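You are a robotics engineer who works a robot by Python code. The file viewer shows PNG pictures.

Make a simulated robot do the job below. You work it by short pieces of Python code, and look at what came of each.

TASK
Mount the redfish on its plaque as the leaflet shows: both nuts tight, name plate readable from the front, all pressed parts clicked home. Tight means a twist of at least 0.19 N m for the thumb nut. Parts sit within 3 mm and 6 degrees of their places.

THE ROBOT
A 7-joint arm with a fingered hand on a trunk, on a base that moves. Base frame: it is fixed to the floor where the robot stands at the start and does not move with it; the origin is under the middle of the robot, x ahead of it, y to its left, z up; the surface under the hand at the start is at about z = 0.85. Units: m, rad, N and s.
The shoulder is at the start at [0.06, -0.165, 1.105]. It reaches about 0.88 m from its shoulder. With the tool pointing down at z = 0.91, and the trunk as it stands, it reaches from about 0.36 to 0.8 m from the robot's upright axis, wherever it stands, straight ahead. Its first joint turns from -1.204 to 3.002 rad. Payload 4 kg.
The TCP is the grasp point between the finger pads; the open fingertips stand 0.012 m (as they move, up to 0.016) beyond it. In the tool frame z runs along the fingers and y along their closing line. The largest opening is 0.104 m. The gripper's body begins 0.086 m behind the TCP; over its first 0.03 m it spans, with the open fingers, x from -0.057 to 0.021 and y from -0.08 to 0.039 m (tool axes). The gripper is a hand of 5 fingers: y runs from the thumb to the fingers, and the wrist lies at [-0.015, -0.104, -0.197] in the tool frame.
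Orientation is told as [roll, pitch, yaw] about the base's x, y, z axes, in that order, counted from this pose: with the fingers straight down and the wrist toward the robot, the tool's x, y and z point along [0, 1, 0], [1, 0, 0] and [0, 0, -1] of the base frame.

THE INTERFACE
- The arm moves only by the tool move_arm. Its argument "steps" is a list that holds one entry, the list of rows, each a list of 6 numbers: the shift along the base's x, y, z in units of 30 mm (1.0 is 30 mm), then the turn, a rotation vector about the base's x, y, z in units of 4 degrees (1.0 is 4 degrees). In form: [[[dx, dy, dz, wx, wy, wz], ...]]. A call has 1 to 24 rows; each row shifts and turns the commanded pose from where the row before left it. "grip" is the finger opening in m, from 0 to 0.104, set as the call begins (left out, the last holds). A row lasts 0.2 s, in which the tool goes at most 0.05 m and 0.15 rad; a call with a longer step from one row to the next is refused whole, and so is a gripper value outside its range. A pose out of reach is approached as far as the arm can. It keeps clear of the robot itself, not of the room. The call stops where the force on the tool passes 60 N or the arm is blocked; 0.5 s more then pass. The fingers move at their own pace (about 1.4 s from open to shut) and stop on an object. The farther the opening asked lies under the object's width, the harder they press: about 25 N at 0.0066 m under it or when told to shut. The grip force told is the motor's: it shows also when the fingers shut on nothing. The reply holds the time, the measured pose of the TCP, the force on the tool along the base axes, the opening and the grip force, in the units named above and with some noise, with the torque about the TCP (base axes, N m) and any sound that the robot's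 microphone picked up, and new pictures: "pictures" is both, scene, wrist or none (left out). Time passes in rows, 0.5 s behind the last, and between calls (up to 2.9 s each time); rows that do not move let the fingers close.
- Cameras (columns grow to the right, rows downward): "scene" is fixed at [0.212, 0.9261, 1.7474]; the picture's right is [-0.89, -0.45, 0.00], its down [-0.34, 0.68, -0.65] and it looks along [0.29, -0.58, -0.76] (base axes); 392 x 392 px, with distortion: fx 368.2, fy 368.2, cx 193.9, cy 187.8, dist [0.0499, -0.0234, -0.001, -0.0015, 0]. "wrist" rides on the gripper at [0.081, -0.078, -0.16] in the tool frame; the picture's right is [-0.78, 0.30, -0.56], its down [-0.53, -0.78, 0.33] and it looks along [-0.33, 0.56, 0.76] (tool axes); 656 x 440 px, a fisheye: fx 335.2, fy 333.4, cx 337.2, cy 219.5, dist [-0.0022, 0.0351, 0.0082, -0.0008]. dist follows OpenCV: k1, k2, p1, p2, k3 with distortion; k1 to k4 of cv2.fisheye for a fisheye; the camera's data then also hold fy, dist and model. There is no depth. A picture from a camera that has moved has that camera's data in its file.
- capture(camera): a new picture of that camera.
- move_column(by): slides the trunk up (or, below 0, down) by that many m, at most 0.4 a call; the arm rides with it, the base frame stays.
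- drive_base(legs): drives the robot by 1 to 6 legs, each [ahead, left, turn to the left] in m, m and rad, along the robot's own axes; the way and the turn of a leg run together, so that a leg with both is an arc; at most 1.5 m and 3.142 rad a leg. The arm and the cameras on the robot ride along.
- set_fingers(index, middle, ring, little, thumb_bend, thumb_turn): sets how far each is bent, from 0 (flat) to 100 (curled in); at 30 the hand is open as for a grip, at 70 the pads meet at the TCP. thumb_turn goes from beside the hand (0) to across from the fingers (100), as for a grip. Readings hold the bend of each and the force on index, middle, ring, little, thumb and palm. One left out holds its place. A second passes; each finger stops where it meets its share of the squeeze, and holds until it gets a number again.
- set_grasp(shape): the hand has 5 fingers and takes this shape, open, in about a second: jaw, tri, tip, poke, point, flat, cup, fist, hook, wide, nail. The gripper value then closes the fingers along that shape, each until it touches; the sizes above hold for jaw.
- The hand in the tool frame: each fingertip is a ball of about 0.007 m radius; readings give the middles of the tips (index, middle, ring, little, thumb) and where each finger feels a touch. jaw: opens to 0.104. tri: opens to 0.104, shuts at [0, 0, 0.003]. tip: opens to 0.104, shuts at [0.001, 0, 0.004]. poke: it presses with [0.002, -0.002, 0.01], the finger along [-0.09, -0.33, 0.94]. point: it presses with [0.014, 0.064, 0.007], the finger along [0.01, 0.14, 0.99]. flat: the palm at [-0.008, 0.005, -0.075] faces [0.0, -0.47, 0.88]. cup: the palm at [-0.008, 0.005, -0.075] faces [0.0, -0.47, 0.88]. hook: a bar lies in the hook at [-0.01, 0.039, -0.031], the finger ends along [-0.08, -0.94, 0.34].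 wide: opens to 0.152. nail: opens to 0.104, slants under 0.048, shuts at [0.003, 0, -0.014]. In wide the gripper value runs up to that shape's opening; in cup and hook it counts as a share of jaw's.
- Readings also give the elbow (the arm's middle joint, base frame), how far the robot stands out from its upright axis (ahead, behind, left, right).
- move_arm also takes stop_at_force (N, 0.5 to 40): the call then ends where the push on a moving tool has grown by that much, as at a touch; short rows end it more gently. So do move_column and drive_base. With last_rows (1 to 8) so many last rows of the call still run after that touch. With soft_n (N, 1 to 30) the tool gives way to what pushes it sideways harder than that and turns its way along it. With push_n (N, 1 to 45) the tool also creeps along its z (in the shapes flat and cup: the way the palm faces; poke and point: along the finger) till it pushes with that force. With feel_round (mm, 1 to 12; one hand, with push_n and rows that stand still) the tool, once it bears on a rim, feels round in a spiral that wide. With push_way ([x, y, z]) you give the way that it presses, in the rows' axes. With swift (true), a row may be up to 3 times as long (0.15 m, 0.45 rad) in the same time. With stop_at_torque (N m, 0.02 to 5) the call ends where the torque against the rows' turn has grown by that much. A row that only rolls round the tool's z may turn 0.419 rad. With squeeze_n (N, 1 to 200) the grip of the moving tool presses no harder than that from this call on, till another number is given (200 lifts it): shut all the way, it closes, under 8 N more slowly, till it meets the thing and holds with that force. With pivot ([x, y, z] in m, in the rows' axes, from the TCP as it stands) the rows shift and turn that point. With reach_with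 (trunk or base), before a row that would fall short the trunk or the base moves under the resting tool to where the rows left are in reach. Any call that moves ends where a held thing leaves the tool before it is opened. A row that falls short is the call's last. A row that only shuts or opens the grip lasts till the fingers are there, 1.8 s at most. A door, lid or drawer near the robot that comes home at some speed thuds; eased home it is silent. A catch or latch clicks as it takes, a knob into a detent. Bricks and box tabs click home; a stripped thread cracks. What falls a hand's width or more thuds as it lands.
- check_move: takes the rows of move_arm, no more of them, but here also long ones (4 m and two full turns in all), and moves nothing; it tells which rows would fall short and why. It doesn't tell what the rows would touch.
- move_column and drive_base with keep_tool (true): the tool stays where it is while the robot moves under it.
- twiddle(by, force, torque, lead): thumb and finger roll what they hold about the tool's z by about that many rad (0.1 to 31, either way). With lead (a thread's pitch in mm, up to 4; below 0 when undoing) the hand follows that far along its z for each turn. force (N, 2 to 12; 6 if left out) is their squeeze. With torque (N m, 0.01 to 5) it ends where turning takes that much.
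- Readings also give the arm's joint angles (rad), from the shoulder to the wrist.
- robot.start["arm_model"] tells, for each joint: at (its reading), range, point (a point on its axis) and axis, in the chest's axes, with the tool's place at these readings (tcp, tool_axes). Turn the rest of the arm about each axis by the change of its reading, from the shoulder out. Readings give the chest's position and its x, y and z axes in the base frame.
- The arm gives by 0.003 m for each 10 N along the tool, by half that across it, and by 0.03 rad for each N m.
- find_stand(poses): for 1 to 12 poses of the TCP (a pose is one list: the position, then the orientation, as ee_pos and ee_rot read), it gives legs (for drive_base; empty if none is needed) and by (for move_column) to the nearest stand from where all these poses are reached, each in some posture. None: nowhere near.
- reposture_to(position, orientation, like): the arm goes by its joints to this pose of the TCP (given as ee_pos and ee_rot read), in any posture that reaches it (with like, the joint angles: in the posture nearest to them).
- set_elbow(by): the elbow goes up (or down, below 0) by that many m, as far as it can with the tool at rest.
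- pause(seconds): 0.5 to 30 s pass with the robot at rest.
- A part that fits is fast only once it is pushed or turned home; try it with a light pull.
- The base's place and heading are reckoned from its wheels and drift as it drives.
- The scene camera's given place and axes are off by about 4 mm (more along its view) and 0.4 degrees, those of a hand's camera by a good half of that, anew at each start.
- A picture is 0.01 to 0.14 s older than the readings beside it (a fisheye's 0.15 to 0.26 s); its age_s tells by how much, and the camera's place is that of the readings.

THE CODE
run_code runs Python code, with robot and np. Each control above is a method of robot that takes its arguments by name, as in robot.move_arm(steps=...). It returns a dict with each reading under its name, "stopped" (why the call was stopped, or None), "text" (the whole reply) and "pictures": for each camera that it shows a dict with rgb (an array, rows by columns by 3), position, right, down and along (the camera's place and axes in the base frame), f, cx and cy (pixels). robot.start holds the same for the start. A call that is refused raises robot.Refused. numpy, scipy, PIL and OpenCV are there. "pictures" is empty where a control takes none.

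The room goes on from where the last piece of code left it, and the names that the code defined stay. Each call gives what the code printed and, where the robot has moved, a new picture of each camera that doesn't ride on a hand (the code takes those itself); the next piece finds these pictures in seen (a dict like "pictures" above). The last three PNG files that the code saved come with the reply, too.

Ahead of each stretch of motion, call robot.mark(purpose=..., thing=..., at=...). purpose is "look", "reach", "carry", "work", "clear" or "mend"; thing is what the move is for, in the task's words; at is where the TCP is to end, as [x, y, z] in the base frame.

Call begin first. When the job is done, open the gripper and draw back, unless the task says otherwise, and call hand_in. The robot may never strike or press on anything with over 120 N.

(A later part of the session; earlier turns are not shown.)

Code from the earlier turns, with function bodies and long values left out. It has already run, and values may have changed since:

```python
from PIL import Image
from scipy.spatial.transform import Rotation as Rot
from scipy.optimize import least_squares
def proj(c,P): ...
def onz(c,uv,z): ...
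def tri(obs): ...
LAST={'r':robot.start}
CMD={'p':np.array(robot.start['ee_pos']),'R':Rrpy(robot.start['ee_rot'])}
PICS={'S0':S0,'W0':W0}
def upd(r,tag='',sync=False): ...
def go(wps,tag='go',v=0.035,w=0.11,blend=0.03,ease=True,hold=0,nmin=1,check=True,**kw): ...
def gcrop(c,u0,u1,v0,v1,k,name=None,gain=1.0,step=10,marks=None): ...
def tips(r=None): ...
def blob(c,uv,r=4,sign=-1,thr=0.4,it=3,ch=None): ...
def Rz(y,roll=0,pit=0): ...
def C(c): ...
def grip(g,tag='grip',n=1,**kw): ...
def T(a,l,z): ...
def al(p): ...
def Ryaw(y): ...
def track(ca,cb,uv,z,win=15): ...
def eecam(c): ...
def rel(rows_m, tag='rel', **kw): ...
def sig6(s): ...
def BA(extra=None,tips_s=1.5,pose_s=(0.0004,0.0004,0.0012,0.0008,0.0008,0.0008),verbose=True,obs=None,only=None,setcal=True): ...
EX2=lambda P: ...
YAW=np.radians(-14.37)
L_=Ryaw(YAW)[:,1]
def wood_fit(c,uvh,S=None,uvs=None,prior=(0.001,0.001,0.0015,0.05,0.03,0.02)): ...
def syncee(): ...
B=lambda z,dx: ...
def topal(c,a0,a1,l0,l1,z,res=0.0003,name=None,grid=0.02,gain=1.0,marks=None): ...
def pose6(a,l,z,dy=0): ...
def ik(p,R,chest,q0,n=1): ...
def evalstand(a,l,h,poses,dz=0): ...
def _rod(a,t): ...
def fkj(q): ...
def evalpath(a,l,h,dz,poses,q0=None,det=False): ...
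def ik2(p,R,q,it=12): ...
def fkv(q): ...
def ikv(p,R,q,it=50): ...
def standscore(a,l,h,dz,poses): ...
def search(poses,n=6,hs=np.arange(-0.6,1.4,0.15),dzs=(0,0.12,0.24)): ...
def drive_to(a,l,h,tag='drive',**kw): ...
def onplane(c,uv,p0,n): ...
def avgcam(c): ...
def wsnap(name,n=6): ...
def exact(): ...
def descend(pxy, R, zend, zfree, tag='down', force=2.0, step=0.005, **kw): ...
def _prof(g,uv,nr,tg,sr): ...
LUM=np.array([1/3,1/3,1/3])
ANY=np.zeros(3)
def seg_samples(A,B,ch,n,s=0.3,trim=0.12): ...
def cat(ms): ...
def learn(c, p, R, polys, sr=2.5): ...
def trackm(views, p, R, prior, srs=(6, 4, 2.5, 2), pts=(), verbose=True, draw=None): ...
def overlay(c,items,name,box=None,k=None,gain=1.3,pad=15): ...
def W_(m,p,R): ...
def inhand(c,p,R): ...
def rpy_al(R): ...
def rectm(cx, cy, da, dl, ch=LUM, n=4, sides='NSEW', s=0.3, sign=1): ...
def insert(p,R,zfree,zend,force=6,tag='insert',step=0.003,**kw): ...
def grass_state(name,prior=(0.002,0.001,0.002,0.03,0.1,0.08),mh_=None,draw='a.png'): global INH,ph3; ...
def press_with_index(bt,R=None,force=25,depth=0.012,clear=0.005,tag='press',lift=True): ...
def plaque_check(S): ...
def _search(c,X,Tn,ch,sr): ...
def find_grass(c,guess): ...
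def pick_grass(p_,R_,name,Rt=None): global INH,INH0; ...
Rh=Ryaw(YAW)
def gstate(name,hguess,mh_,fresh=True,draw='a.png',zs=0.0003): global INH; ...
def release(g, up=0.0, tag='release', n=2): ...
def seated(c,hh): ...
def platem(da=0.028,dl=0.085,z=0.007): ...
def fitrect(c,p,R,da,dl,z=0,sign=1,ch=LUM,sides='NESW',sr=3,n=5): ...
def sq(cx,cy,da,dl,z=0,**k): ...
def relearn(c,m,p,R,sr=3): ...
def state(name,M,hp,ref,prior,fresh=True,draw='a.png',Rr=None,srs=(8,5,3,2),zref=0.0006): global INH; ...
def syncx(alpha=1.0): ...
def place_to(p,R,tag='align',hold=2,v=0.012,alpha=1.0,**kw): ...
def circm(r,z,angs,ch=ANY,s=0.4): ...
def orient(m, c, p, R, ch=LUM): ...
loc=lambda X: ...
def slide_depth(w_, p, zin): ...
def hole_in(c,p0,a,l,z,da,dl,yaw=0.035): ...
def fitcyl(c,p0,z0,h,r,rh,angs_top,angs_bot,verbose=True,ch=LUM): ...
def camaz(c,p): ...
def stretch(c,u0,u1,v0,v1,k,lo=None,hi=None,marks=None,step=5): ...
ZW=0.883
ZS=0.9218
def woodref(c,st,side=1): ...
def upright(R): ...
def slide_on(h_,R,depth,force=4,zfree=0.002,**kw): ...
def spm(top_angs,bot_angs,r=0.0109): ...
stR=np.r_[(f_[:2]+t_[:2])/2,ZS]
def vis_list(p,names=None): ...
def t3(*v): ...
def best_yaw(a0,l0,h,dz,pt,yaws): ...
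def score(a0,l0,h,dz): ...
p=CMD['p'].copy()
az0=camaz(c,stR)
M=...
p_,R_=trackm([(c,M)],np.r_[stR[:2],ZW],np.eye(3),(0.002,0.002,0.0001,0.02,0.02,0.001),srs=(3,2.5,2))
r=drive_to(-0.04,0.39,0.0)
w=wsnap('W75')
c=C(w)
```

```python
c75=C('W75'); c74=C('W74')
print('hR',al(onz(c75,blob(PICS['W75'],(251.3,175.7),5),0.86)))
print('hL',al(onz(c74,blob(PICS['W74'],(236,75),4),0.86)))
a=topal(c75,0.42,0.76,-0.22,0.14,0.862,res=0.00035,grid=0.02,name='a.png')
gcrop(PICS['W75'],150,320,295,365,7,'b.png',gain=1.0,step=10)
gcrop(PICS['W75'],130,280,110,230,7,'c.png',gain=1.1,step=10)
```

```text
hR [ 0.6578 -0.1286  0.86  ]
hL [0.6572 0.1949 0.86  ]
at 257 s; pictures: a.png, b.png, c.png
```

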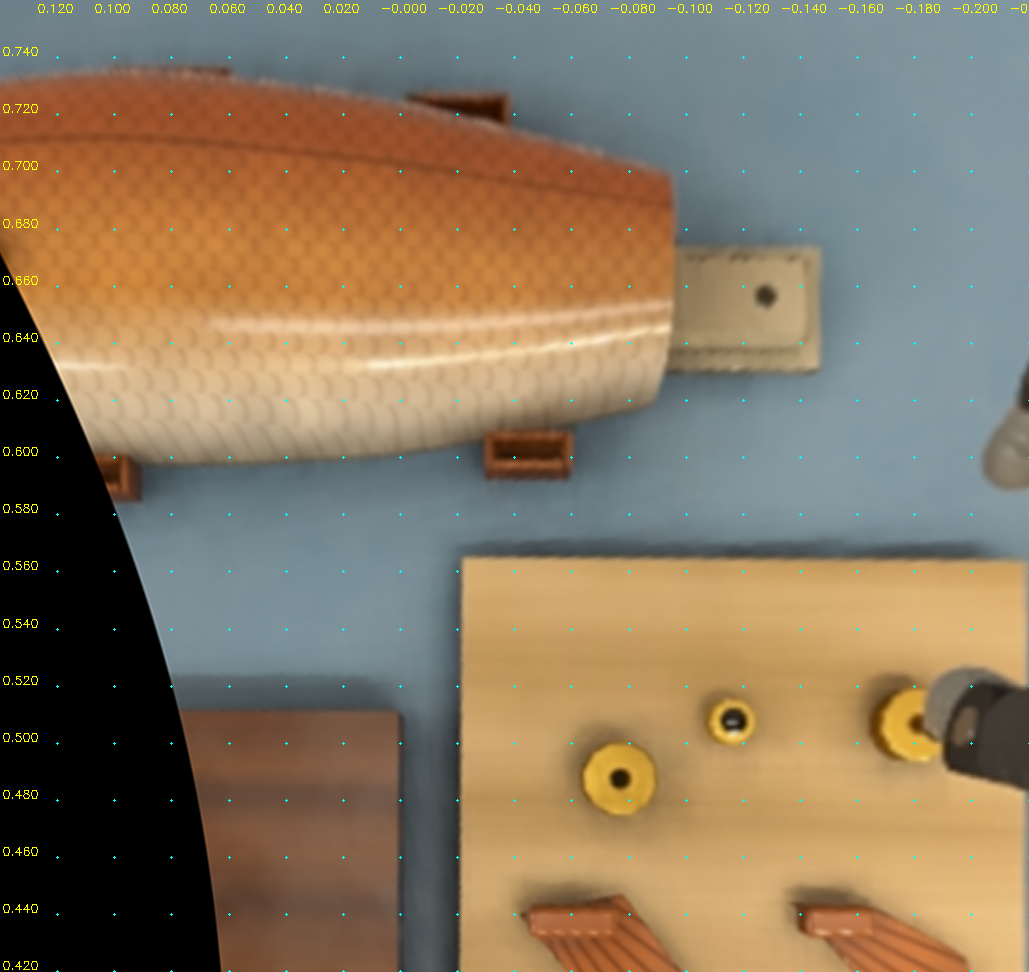

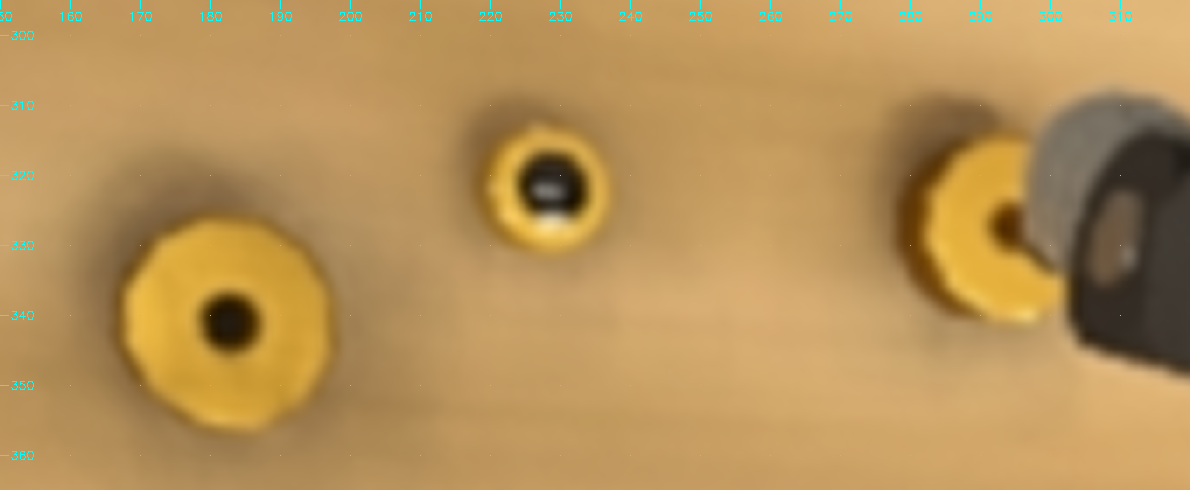

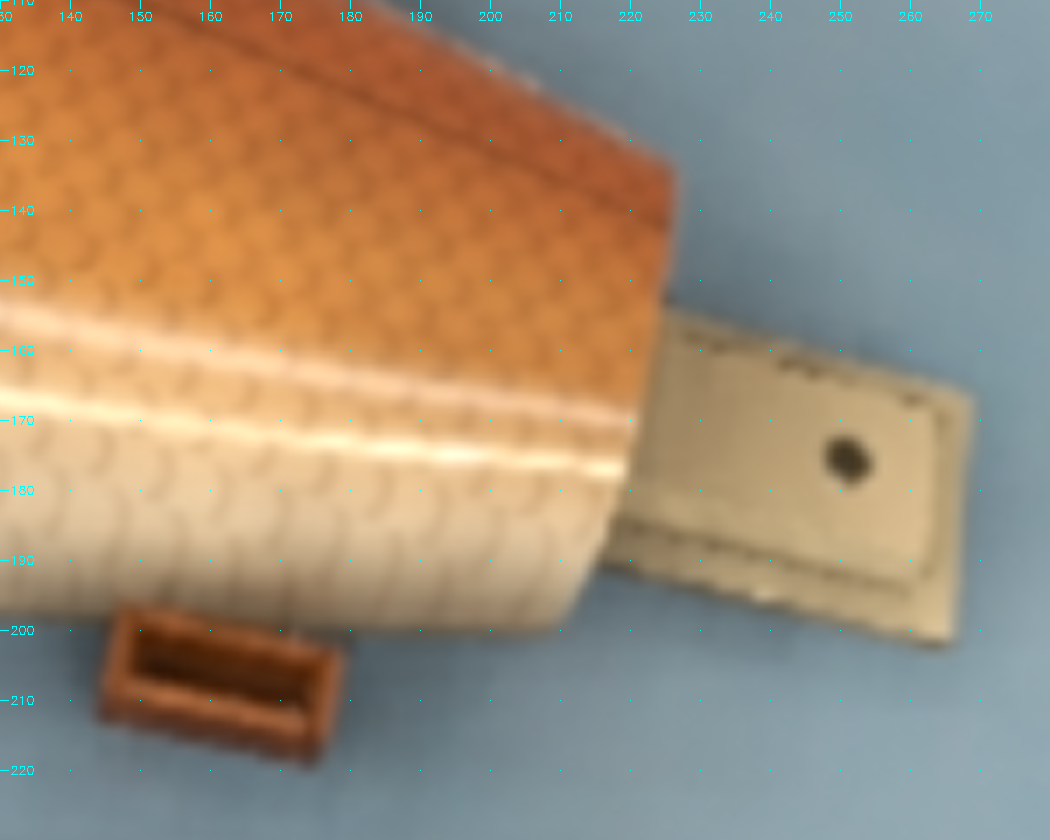

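```python
r=upd(robot.set_grasp(shape='wide'),'wide'); print(r['fingertips'])
go([(T(0.659,0.040,0.965),Rz(YAW))],tag='hover',v=0.04,hold=2,grip=0.142,squeeze_n=25)
print(LAST['r']['fingertips'])
w=wsnap('W76'); c=C(w)
gcrop(w,0,656,0,440,1.7,'a.png',gain=1.1,step=50)
```

```text
wide t=257.9 pos [0.4731, -0.2643, 0.9877] rot [-0.002, -0.001, -0.642] F [-0.4, 0.5, 1.5] M [0.0, 0.0, 0.0] w 0.1492 gf 0.1 ff [0.0, 0.1, 0.1, 0.0, 0.1, 0.0] 
[[0.0052, 0.0788, -0.0118], [-0.0103, 0.0779, -0.0103], [-0.0277, 0.0735, -0.011], [-0.0461, 0.0668, -0.0275], [-0.001, -0.082, -0.0142]]
hover t=260.4 pos [0.6471, -0.1276, 0.9614] rot [0.001, 0.004, -0.253] F [-1.0, 0.6, -0.2] M [-0.01, 0.0, 0.0] w 0.1426 gf 0.1 ff [0.1, 0.0, 0.1, 0.0, 0.1, 0.0] 
   | mean force: [-0.12, 0.01, 0.24] | joints allow a turn about the tool's z of: [1.92, 0.0]
   err [-1.2 -2.8 -3.6] [ 0.11  0.21 -0.13]
[[0.0065, 0.0771, -0.0101], [-0.0109, 0.0778, -0.0084], [-0.0266, 0.0795, -0.0125], [-0.0449, 0.0739, -0.0334], [-0.0003, -0.0788, -0.0108]]
at 260 s; pictures: scene, a.png
```

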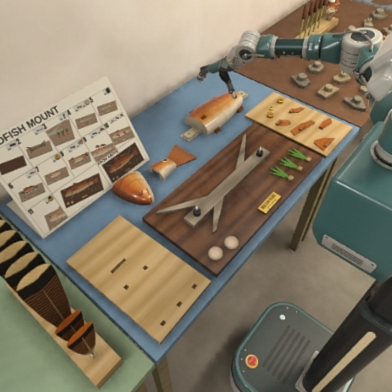

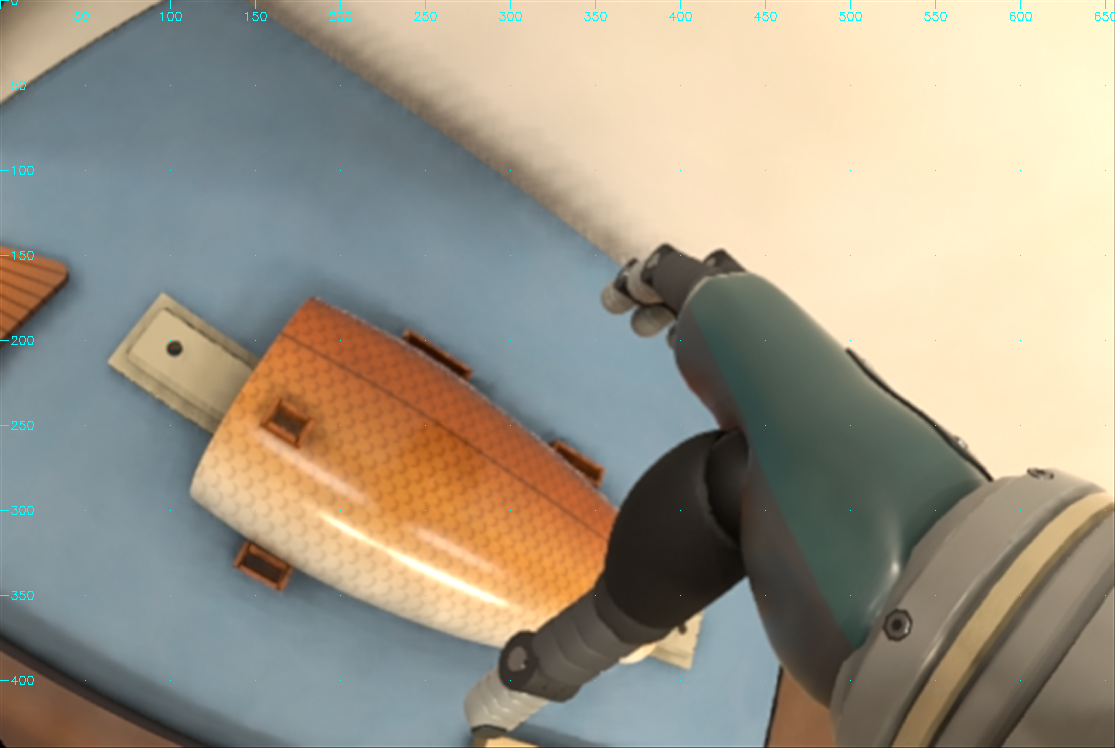

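```python
c76=C('W76')
uL=blob(w,(102.5,204.7),7); print(uL, al(onz(c76,uL,0.86)))
print('hR',al(onz(c76,(401.2,370),0.86)))
topal(c76,0.57,0.75,-0.16,0.23,0.862,res=0.00035,grid=0.02,name='a.png')
gcrop(w,55,205,160,355,5.5,'b.png',gain=1.1,step=10)
gcrop(w,225,425,185,400,5,'c.png',gain=1.1,step=10)
```

```text
[102.3306 204.9375] [0.6575 0.1908 0.86  ]
hR [ 0.6556 -0.1302  0.86  ]
at 260 s; pictures: a.png, b.png, c.png
```

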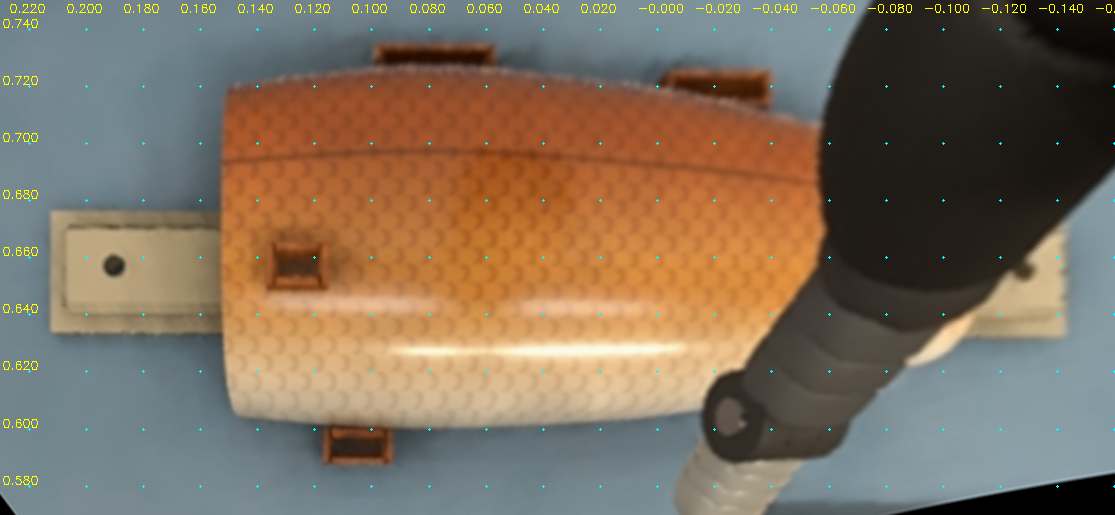

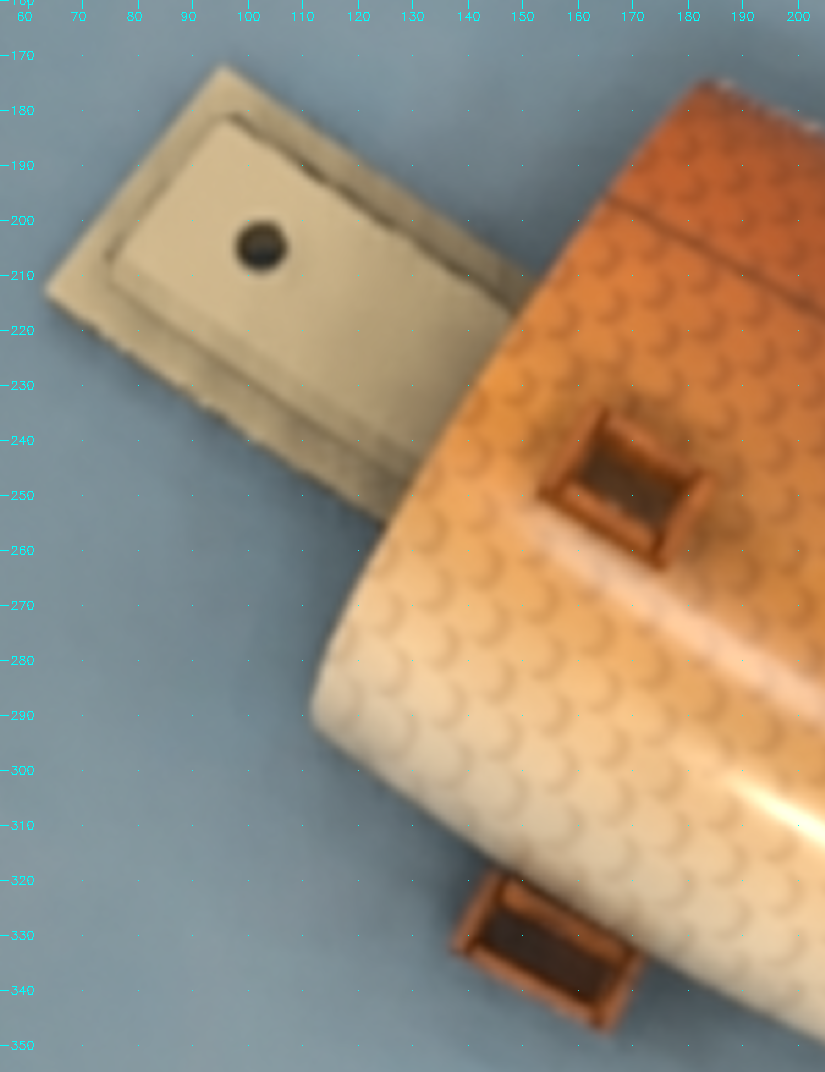

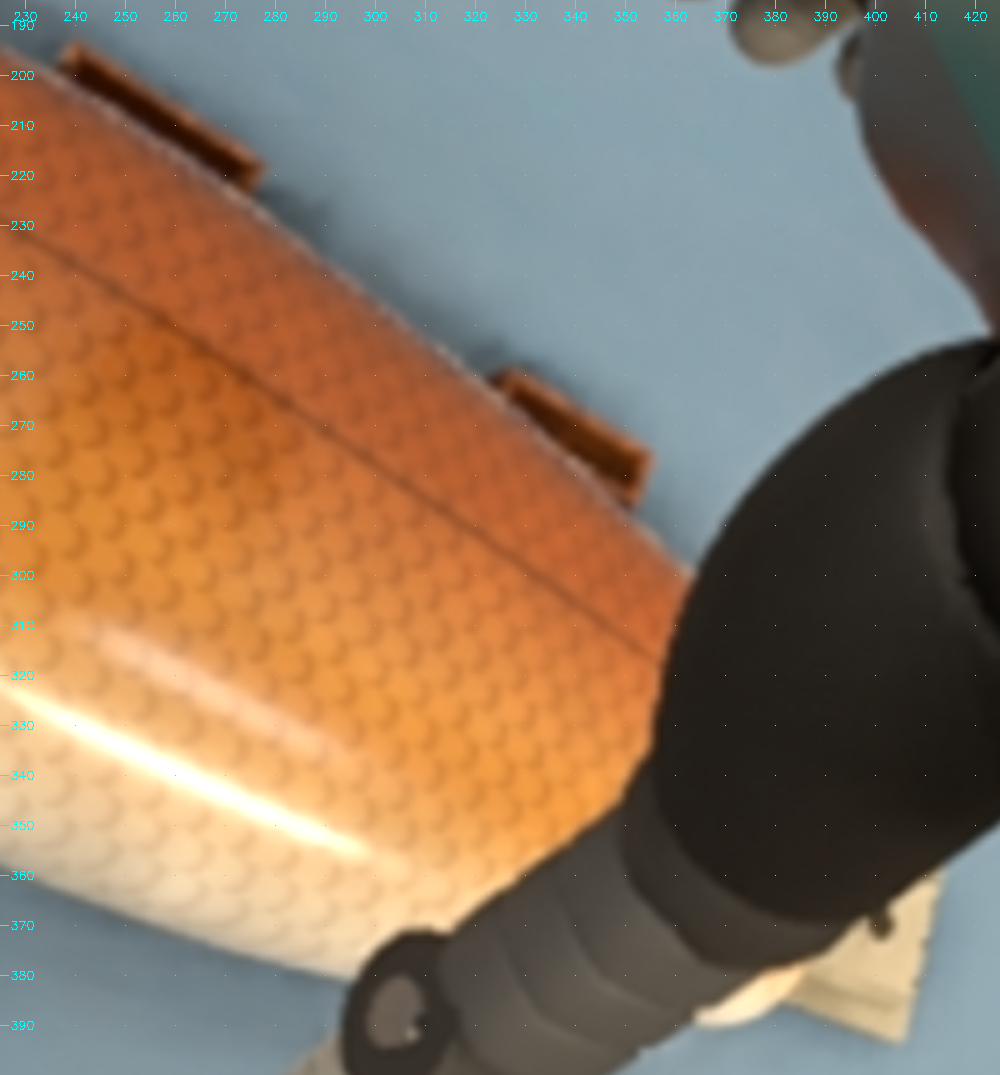

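```python
hLb=onz(c76,uL,0.86)
def bl(c_,uv,z,org=None): return (al(onz(c_,uv,z))-al(hLb if org is None else org)).round(4)
print('flange',[bl(c76,u,0.853) for u in [(95.7,171.5),(63,212.5),(124.5,255.5),(153,211.5)]])
print('pelv',[bl(c76,u,0.8625) for u in [(145,318.5),(136.5,332.3),(165.3,347.7),(173,333.5)]])
print('pect',[bl(c76,u,0.906) for u in [(164.7,233.5),(152.8,249.5),(175,261.5),(184.5,246.5)]])
print('d1',[bl(c76,u,0.8625) for u in [(239.7,193.3),(278,217.7)]])
print('d2',[bl(c76,u,0.8625) for u in [(326.5,258.3),(355.7,276.5),(352.5,286)]])
o75=onz(c75,blob(PICS['W75'],(251.3,175.7),5),0.86)+0.321*L_
print('anal',[bl(c75,u,0.8625,o75) for u in [(147,196),(144.3,209.5),(176,216.5),(179.3,203)]])
print('flR',[bl(c75,u,0.853,o75) for u in [(269,166),(266,201.5),(225,154),(217,190)]])
```

```text
flange [array([ 0.0225,  0.0248, -0.007 ]), array([-0.0215,  0.025 , -0.007 ]), array([-0.0226, -0.0366, -0.007 ]), array([ 0.0216, -0.0365, -0.007 ])]
pelv [array([-0.0575, -0.0746,  0.0025]), array([-0.0696, -0.0737,  0.0025]), array([-0.0696, -0.0975,  0.0025]), array([-0.0573, -0.0982,  0.0025])]
pect [array([-0.0061, -0.0587,  0.046 ]), array([-0.0197, -0.0576,  0.046 ]), array([-0.0188, -0.0741,  0.046 ]), array([-0.0065, -0.0746,  0.046 ])]
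d1 [array([ 0.0765, -0.0919,  0.0025]), array([ 0.0768, -0.1337,  0.0025])]
d2 [array([ 0.0674, -0.1936,  0.0025]), array([ 0.0669, -0.2305,  0.0025]), array([ 0.0559, -0.2303,  0.0025])]
anal [array([-0.0492, -0.2219,  0.0025]), array([-0.0624, -0.2221,  0.0025]), array([-0.0626, -0.2517,  0.0025]), array([-0.049 , -0.2526,  0.0025])]
flR [array([ 0.0225, -0.3429, -0.007 ]), array([-0.0218, -0.3426, -0.007 ]), array([ 0.022 , -0.2911, -0.007 ]), array([-0.0221, -0.2886, -0.007 ])]
at 260 s; pictures: none, as the robot has not moved
```

```python
syncx(0.5)
Rg=Rz(YAW-np.radians(0.3))
pg=T(0.6605,0.037,0.861)
go([(pg+[0,0,0.035],Rg)],tag='down1',v=0.025,grip=0.137)
syncx(0.5)
descend(pg,Rg,pg[2],pg[2]+0.022,force=4,step=0.005)
print(LAST['r']['fingertips']); print(al(tips()))
w=wsnap('W77'); c=C(w)
gcrop(w,0,656,0,440,1.7,'a.png',gain=1.1,step=50)
```

```text
down1 t=261.7 pos [0.649, -0.1274, 0.8959] rot [-0.002, 0.0, -0.256] F [0.2, -0.5, -0.4] M [-0.01, 0.01, -0.02] w 0.1369 gf 0.1 ff [0.0, 0.0, 0.0, 0.1, 0.0, 0.0] 
   | joints allow a turn about the tool's z of: [1.745, 0.0]
   err [-0.   0.7 -0.1] [-0.11  0.03  0.  ]
down t=263.8 pos [0.6505, -0.1276, 0.8605] rot [-0.002, 0.0, -0.256] F [-0.4, 1.0, -0.4] M [0.02, 0.02, 0.02] w 0.1371 gf 0.0 ff [0.1, 0.0, 0.0, 0.0, 0.0, 0.0] 
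   | joints allow a turn about the tool's z of: [1.571, 0.0]
[[0.0055, 0.0758, -0.0082], [-0.011, 0.0757, -0.0069], [-0.0261, 0.0752, -0.011], [-0.0434, 0.072, -0.0316], [0.0005, -0.0755, -0.008]]
[[ 0.7376  0.043   0.8687]
 [ 0.7375  0.0265  0.8674]
 [ 0.7369  0.0114  0.8716]
 [ 0.7336 -0.0059  0.8922]
 [ 0.5863  0.0387  0.8685]]
at 264 s; pictures: scene, a.png
```

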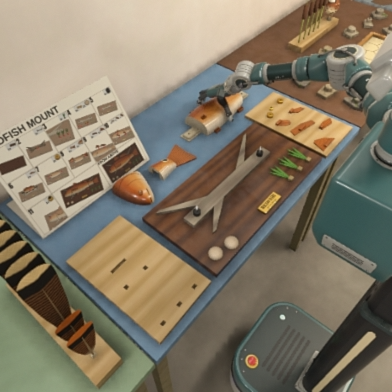

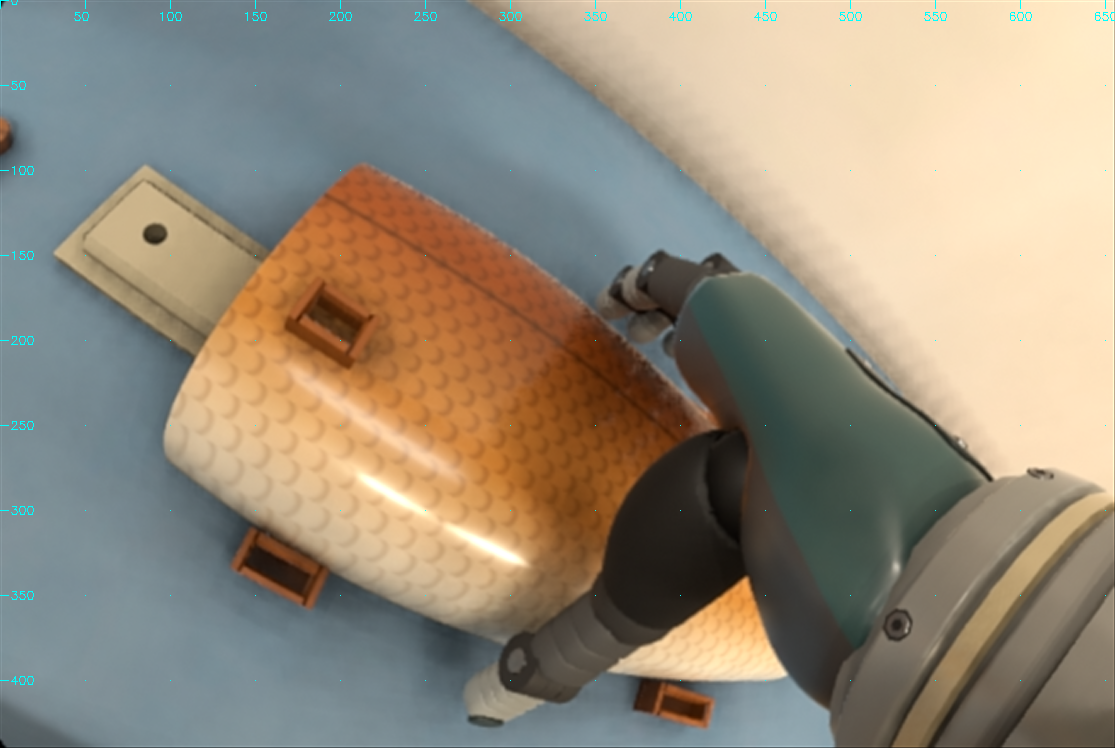

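```python
c77=C('W77')
gcrop(w,20,170,85,220,7,'a.png',gain=1.1,step=10)
a=gcrop(w,125,205,300,365,7,gain=1.2,step=10); b=gcrop(w,355,435,375,440,7,gain=1.2,step=10)
d_=gcrop(w,155,235,158,223,7,gain=1.2,step=10); e_=gcrop(PICS['W75'],122,202,175,240,7,gain=1.2,step=10)
Image.fromarray(np.vstack([np.hstack([a,b]),np.hstack([d_,e_])])).save('b.png')
u77=blob(w,(91,137.3),10); P_,res_=tri([(c77,u77),(c76,uL)]); print(u77,al(P_),res_, al(onz(c77,u77,0.86)))
```

```text
[ 90.6676 137.815 ] [0.6567 0.1904 0.862 ] [array([ 0.5, -0.1]), array([-0.3,  0.1])] [0.6575 0.1914 0.86  ]
at 264 s; pictures: a.png, b.png
```

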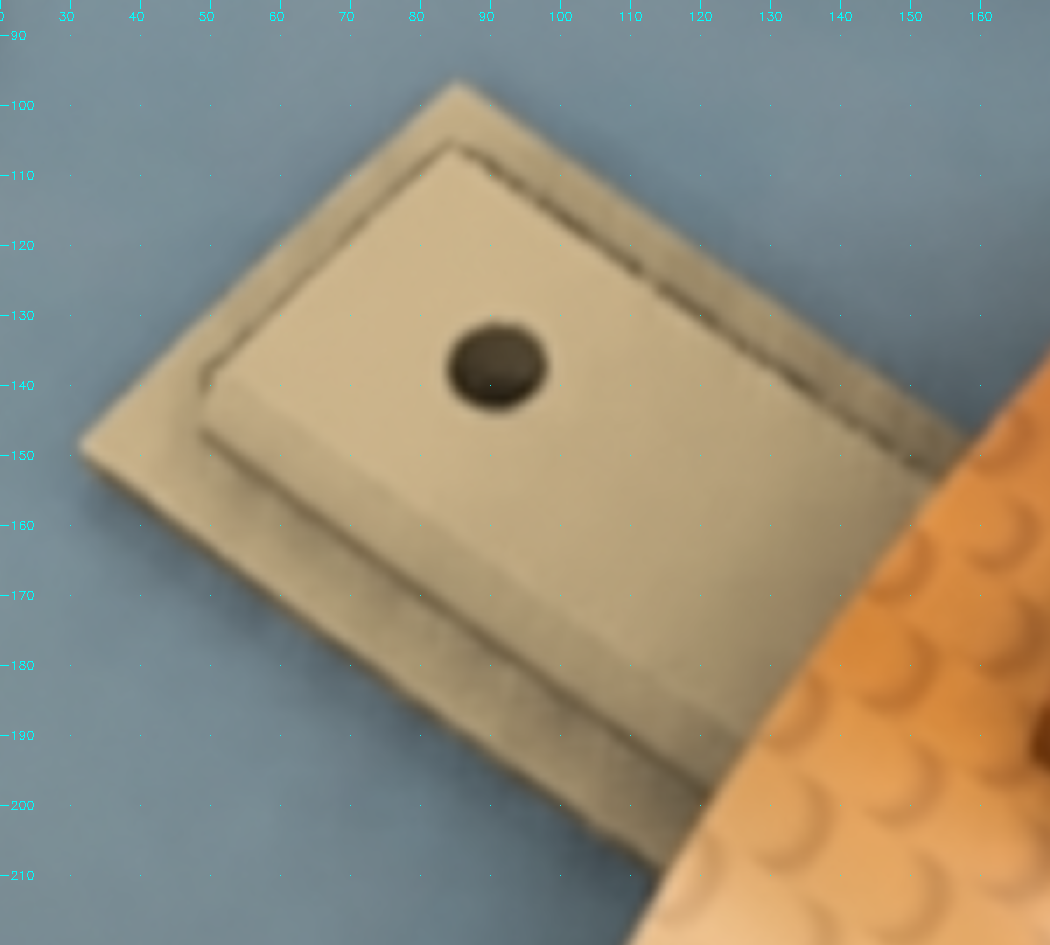

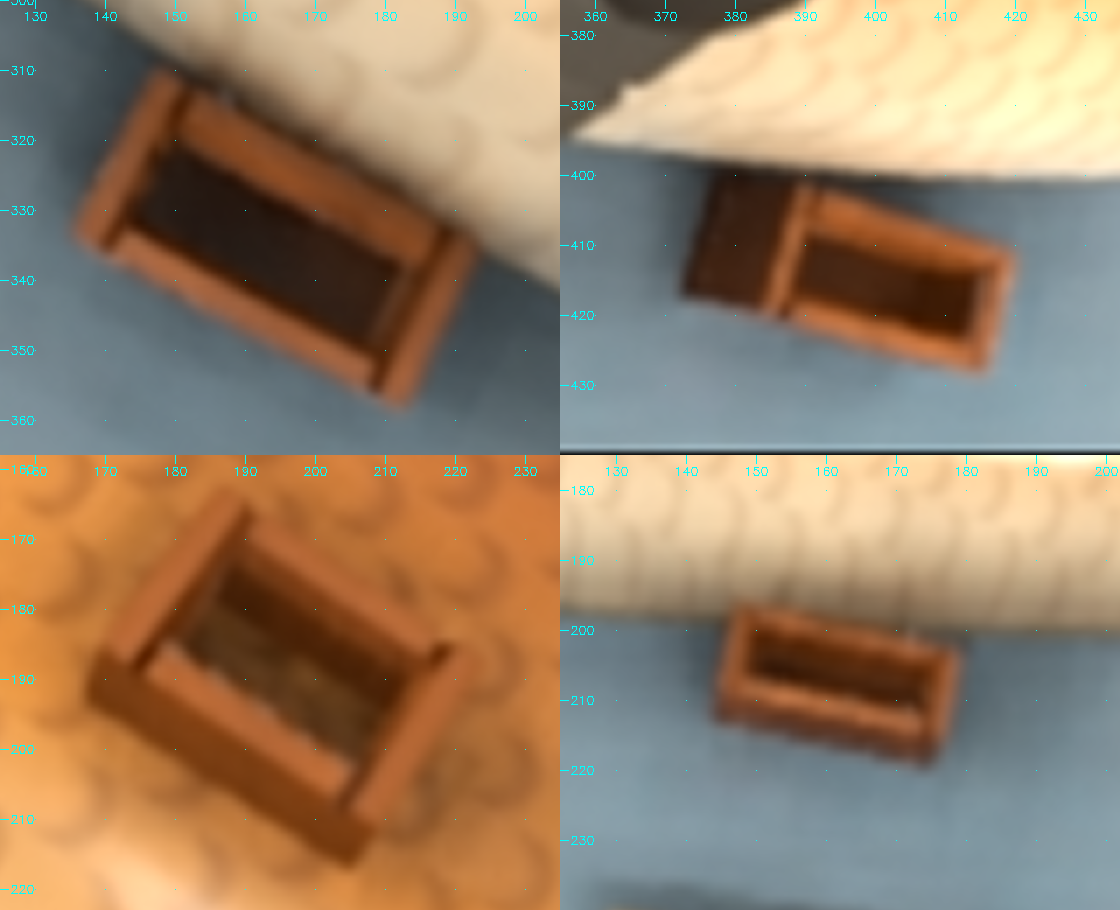

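```python
BP=dict(wf=0.0222,yL=0.025,yR=-0.343,zf=0.002,zt=0.010,zs=0.0125,zp=0.056,
 px0=-0.0696,px1=-0.0574,py0=-0.0978,py1=-0.0741, ax0=-0.0625,ax1=-0.0491,ay0=-0.2522,ay1=-0.222,
 cx0=-0.0193,cx1=-0.0063,cy0=-0.0744,cy1=-0.058, d1x=0.0766,d1y0=-0.1337,d1y1=-0.0919,d2x=0.0671,d2y0=-0.2305,d2y1=-0.1936, rh=0.0035)
BPS={k:0.002 for k in BP}; BPS.update(zf=0.0007,zt=0.0007,zs=0.0007,zp=0.001)
def E_(A,B,n,ch=ANY,s=0.25,trim=0.15): return seg_samples(A,B,ch,n,s,trim)
def rect_e(x0,x1,y0,y1,z,sides,n=4):
    o=[]
    if 'N' in sides:o.append(E_((x1,y1,z),(x1,y0,z),n))
    if 'E' in sides:o.append(E_((x1,y0,z),(x0,y0,z),max(2,n//2+1),trim=0.3))
    if 'S' in sides:o.append(E_((x0,y0,z),(x0,y1,z),n))
    if 'W' in sides:o.append(E_((x0,y1,z),(x1,y1,z),max(2,n//2+1),trim=0.3))
    return o
def hole_e(y,b,angs=range(0,360,30)):
    m=circm(b['rh'],b['zt'],angs,s=0.25); m['X']=m['X']+[0,y,0]; return [m]
def bmodel(b,view):
    o=[]; wf,yL,yR,zf=b['wf'],b['yL'],b['yR'],b['zf']
    if view in('W76','W77'):
        o+=hole_e(0,b)+[E_((wf,yL,zf),(wf,-0.03,zf),8),E_((-wf,yL,zf),(wf,yL,zf),6),E_((-wf,yL,zf),(-wf,-0.03,zf),8)]
        o+=rect_e(b['px0'],b['px1'],b['py0'],b['py1'],b['zs'],'ESW')+rect_e(b['cx0'],b['cx1'],b['cy0'],b['cy1'],b['zp'],'NEW')
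    if view=='W76':
        o+=hole_e(-0.321,b,range(120,301,30))+[E_((-wf,yR,zf),(0.005,yR,zf),4),E_((-wf,yR,zf),(-wf,-0.315,zf),4)]
        o+=[E_((b['d1x'],b['d1y0'],b['zs']),(b['d1x'],b['d1y1'],b['zs']),4),E_((b['d2x'],b['d2y0'],b['zs']),(b['d2x'],b['d2y1'],b['zs']),4)]
        o+=[E_((b['d1x'],b[k],b['zs']),(b['d1x']-0.005,b[k],b['zs']),2,trim=0.35) for k in('d1y0','d1y1')]+[E_((b['d2x'],b['d2y0'],b['zs']),(b['d2x']-0.01,b['d2y0'],b['zs']),2,trim=0.3)]
    if view=='W77': o+=rect_e(b['ax0'],b['ax1'],b['ay0'],b['ay1'],b['zs'],'NES')
    if view=='W75':
        o+=hole_e(-0.321,b)+[E_((wf,yR,zf),(wf,-0.292,zf),8),E_((-wf,yR,zf),(wf,yR,zf),6),E_((-wf,yR,zf),(-wf,-0.29,zf),8)]
        o+=rect_e(b['ax0'],b['ax1'],b['ay0'],b['ay1'],b['zs'],'NEW')+[E_((b['ax0'],b['ay0'],0),(b['ax0'],b['ay1'],0),4)]
        o+=[E_((b['d2x'],b['d2y0'],b['zs']),(b['d2x'],b['d2y1']-0.008,b['zs']),4)]+rect_e(b['px0'],b['px1'],b['py0'],b['py1'],b['zs'],'E')
    return cat(o)
def bundle(model,P,PS,views,p0,R0_,pose_s=(0.001,0.001,0.0008,0.0015,0.0015,0.0015),srs=(3,2,1.5)):
    keys=list(P); nk=len(keys); x=np.zeros(nk+3+6*len(views)); sc=np.r_[[PS[k] for k in keys],0.01,0.01,0.02,np.tile(pose_s,len(views))]
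    def un(x):
        b={k:P[k]+x[i] for i,k in enumerate(keys)}; p=p0+np.r_[x[nk:nk+2],0]; R=Ryaw(x[nk+2])@R0_; o=[]
        for j,v in enumerate(views):
            y=x[nk+3+6*j:nk+9+6*j]; cp=np.array(C(v)['position']); D=Rot.from_rotvec(y[3:]).as_matrix(); o.append((cp+D@(p-cp)+y[:3],D@R))
        return b,p,R,o
    cams=[C(v) for v in views]
    for sr in srs:
        b,p,R,o=un(x); E=[]
        for v,c_,(pp,RR) in zip(views,cams,o):
            m=model(b,v); E.append(_search(c_,W_(m,pp,RR),m['T']@RR.T,m['ch'],sr)[:3])
        def f(x,det=False):
            b,p,R,o=un(x); r=[];dd=[]
            for v,c_,(pp,RR),(e,nr,ok) in zip(views,cams,o,E):
                m=model(b,v); d=((proj(c_,W_(m,pp,RR))-e)*nr).sum(1)[ok]; dd.append(d); r.append(d/m['s'][ok]/np.sqrt(1+(d/0.7)**2))
            return dd if det else np.r_[np.concatenate(r),x/sc]
        s_=least_squares(f,x,x_scale=sc); x=s_.x
    sd=np.sqrt(np.diag(np.linalg.inv(s_.jac.T@s_.jac))); b,p,R,o=un(x)
    print({k:(round(b[k]*1e3,1),round(sd[i]*1e3,1)) for i,k in enumerate(keys)})
    print('pose',al(p),np.degrees(x[nk+2]).round(2),[(v,(x[nk+3+6*j:nk+6+6*j]*1e3).round(1),np.degrees(x[nk+6+6*j:nk+9+6*j]).round(2)) for j,v in enumerate(views)])
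    print([(len(d),np.median(np.abs(d)).round(2),np.percentile(np.abs(d),90).round(2)) for d in f(x,True)])
    return b,p,R,dict(zip(views,o))
BM,pB,RB,vB=bundle(bmodel,BP,BPS,['W75','W76','W77'],np.r_[hLb[:2],0.85],Rh@Ryaw(-0.002))
for v,n in (('W77','a.png'),('W76','b.png'),('W75','c.png')): overlay(C(v),[W_(bmodel(BM,v),*vB[v])],n)
```

```text
{'wf': (np.float64(22.0), np.float64(0.1)), 'yL': (np.float64(25.2), np.float64(0.2)), 'yR': (np.float64(-342.9), np.float64(0.3)), 'zf': (np.float64(2.4), np.float64(0.4)), 'zt': (np.float64(9.8), np.float64(0.4)), 'zs': (np.float64(12.4), np.float64(0.5)), 'zp': (np.float64(55.4), np.float64(0.7)), 'px0': (np.float64(-69.7), np.float64(0.1)), 'px1': (np.float64(-57.4), np.float64(2.0)), 'py0': (np.float64(-98.4), np.float64(0.2)), 'py1': (np.float64(-76.2), np.float64(0.2)), 'ax0': (np.float64(-61.5), np.float64(0.2)), 'ax1': (np.float64(-48.9), np.float64(0.3)), 'ay0': (np.float64(-253.2), np.float64(0.3)), 'ay1': (np.float64(-222.5), np.float64(0.3)), 'cx0': (np.float64(-19.3), np.float64(2.0)), 'cx1': (np.float64(-6.1), np.float64(0.3)), 'cy0': (np.float64(-75.6), np.float64(0.2)), 'cy1': (np.float64(-59.3), np.float64(0.2)), 'd1x': (np.float64(75.3), np.float64(0.4)), 'd1y0': (np.float64(-132.3), np.float64(0.2)), 'd1y1': (np.float64(-93.6), np.float64(0.3)), 'd2x': (np.float64(66.2), np.float64(0.4)), 'd2y0': (np.float64(-228.5), np.float64(0.4)), 'd2y1': (np.float64(-193.6), np.float64(2.0)), 'rh': (np.float64(3.7), np.float64(0.0))}
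pose [0.6583 0.1917 0.85  ] -0.18 [('W75', array([0.7, 0.6, 1. ]), array([ 0.03, -0.06, -0.01])), ('W76', array([-0.5, -0.7, -0. ]), array([-0.01,  0.04,  0.04])), ('W77', array([-0.2,  0.1, -0.5]), array([ 0.05, -0.02, -0.04]))]
[(54, np.float64(0.13), np.float64(0.37)), (80, np.float64(0.11), np.float64(0.24)), (62, np.float64(0.11), np.float64(0.25))]
at 264 s; pictures: a.png, b.png, c.png
```

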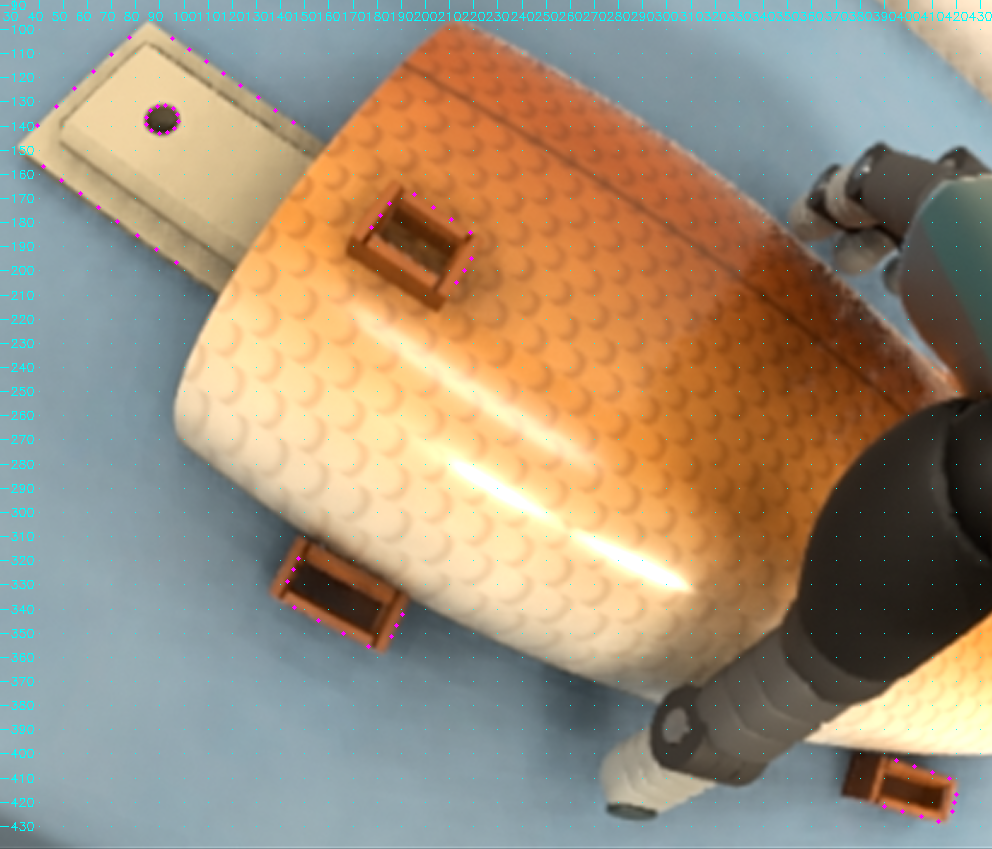

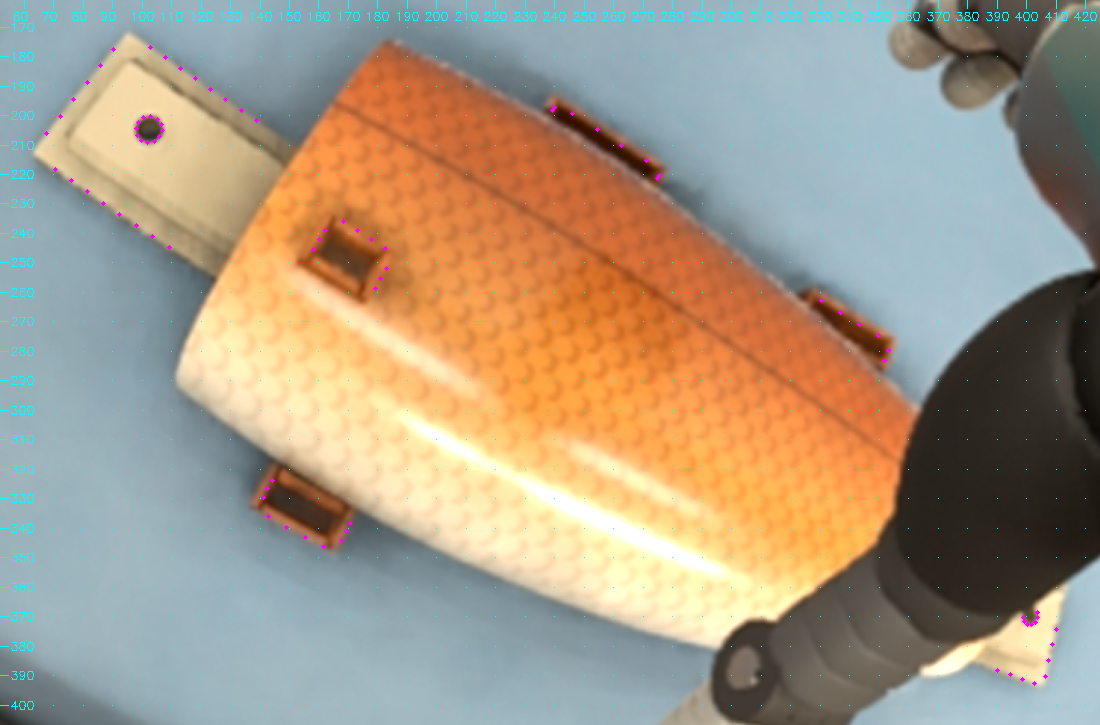

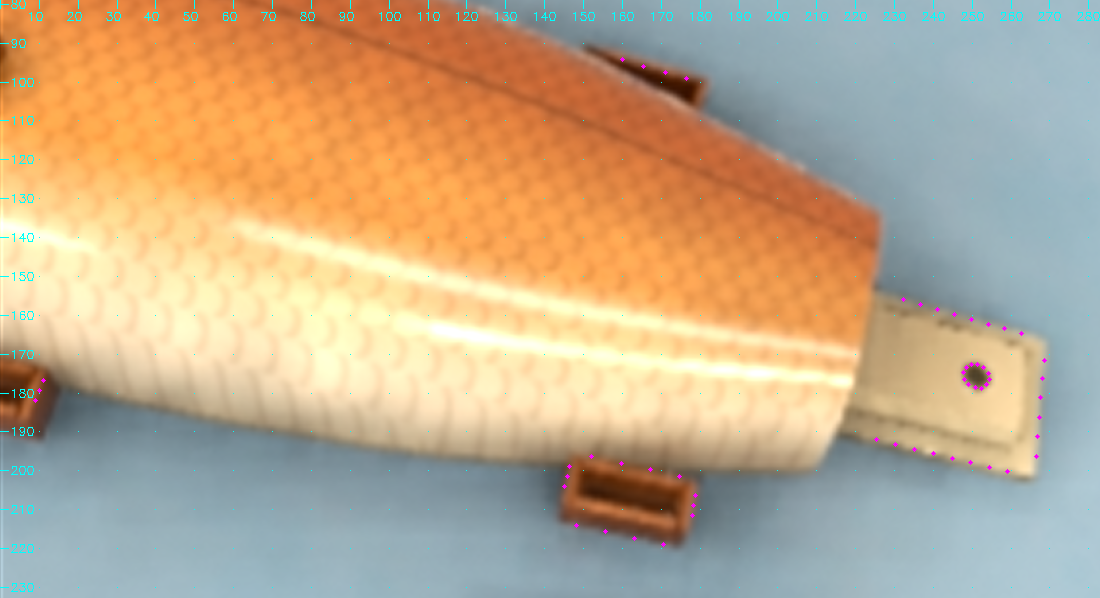

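```python
p77,R77=vB['W77']; zb=p77[2]; zs_=zb+BM['zs']; zp_=zb+BM['zp']
def pl(pts,z,n,ch=LUM,s=0.3): return ([(u,v,z) for u,v in pts],ch,n,s)
m1=learn(c77,p77,R77,[pl([(143,331.7),(179,351)],zs_,5),pl([(149,315),(141,332)],zs_,3),pl([(388.5,417.5),(414,422.5)],zs_,5),pl([(414.8,413),(414,421)],zs_,2),pl([(388,402),(384.3,418)],zs_,3),pl([(393,402),(419,410)],zs_,4),
   pl([(102,275),(145,307)],zb+0.002,5),pl([(200,339),(245,357),(288,371.5)],zb+0.002,4),pl([(362,395),(400,399.5),(455,399.5)],zb+0.002,4),
   pl([(191,169.5),(213,186)],zp_,4),pl([(188,166),(175,187)],zp_,4),pl([(178,190),(203,206.5)],zp_,3)],sr=2)
b=BM; m0=cat(hole_e(0,b)+[E_((b['wf'],b['yL'],b['zf']),(b['wf'],-0.03,b['zf']),8),E_((-b['wf'],b['yL'],b['zf']),(b['wf'],b['yL'],b['zf']),6),E_((-b['wf'],b['yL'],b['zf']),(-b['wf'],-0.03,b['zf']),8)])
BODM=cat([relearn(c77,m0,p77,R77,sr=1.5),m1])
overlay(c77,[W_(BODM,p77,R77)],'a.png')
trackm([(c77,BODM)],p77,R77,(0.002,0.002,0.002,0.03,0.03,0.03))
robot.mark(purpose="reach",thing="body",at=[float(x) for x in T(0.6605,0.037,0.8575)])
rel([(0,0,-0.003)],tag='sink')
grip(0.10,squeeze_n=25,n=4)
print(LAST['r']['fingertips'])
w=wsnap('W78'); c=C(w)
p_,R_=trackm([(c,BODM)],p77,R77,(0.005,0.005,0.003,0.05,0.05,0.08),srs=(12,8,5,3,2)); print(al(p_),rpy_al(R_))
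overlay(c,[W_(BODM,p_,R_)],'b.png')
```

```text
fit [ 0. -0. -0.] [-0. -0. -0.] sd [0.1 0.  0.1] [0.  0.1 0. ] n 75/76 med 0.00 p90 0.01
sink t=264.4 pos [0.6495, -0.1285, 0.8588] rot [-0.002, 0.0, -0.256] F [-0.2, -0.5, -0.5] M [-0.01, 0.03, -0.01] w 0.1371 gf 0.0 ff [0.0, 0.1, 0.0, 0.0, 0.1, 0.0] 
   | joints allow a turn about the tool's z of: [1.571, 0.0]
grip t=265.9 pos [0.6503, -0.1274, 0.8591] rot [-0.004, -0.003, -0.252] F [1.0, -0.6, 3.2] M [-0.02, -0.07, 0.04] w 0.1155 gf 9.6 ff [6.7, 2.5, 1.7, 0.0, 9.3, 0.1] STOP:stopped in row 4: the held thing left the tool; the commanded pose is now the measured one
   | mean force: [0.35, -0.41, 0.3] | touch: [[0.008, 0.0538, -0.0147], [-0.0087, 0.062, 0.0081], [-0.027, 0.0528, 0.0013], -, [0.0007, -0.0591, -0.0026]] | joints allow a turn about the tool's z of: [1.571, 0.0] | stopped in row 4: the held thing left the tool; the commanded pose is now the measured one
[[0.0063, 0.0621, -0.0002], [-0.0107, 0.0622, 0.0024], [-0.0273, 0.0585, 0.0001], [-0.0434, 0.0549, -0.0179], [0.0004, -0.0649, -0.0024]]
  fit [-1.7  0.3  1.6] [-0.1  0.1  0. ] sd [0.1 0.1 0.1] [0.  0.1 0. ] n 73/76 med 0.09 p90 0.21
[0.6565 0.1921 0.8512] [-0.   0.1 -0.3]
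at 266 s; pictures: scene, a.png, b.png
```

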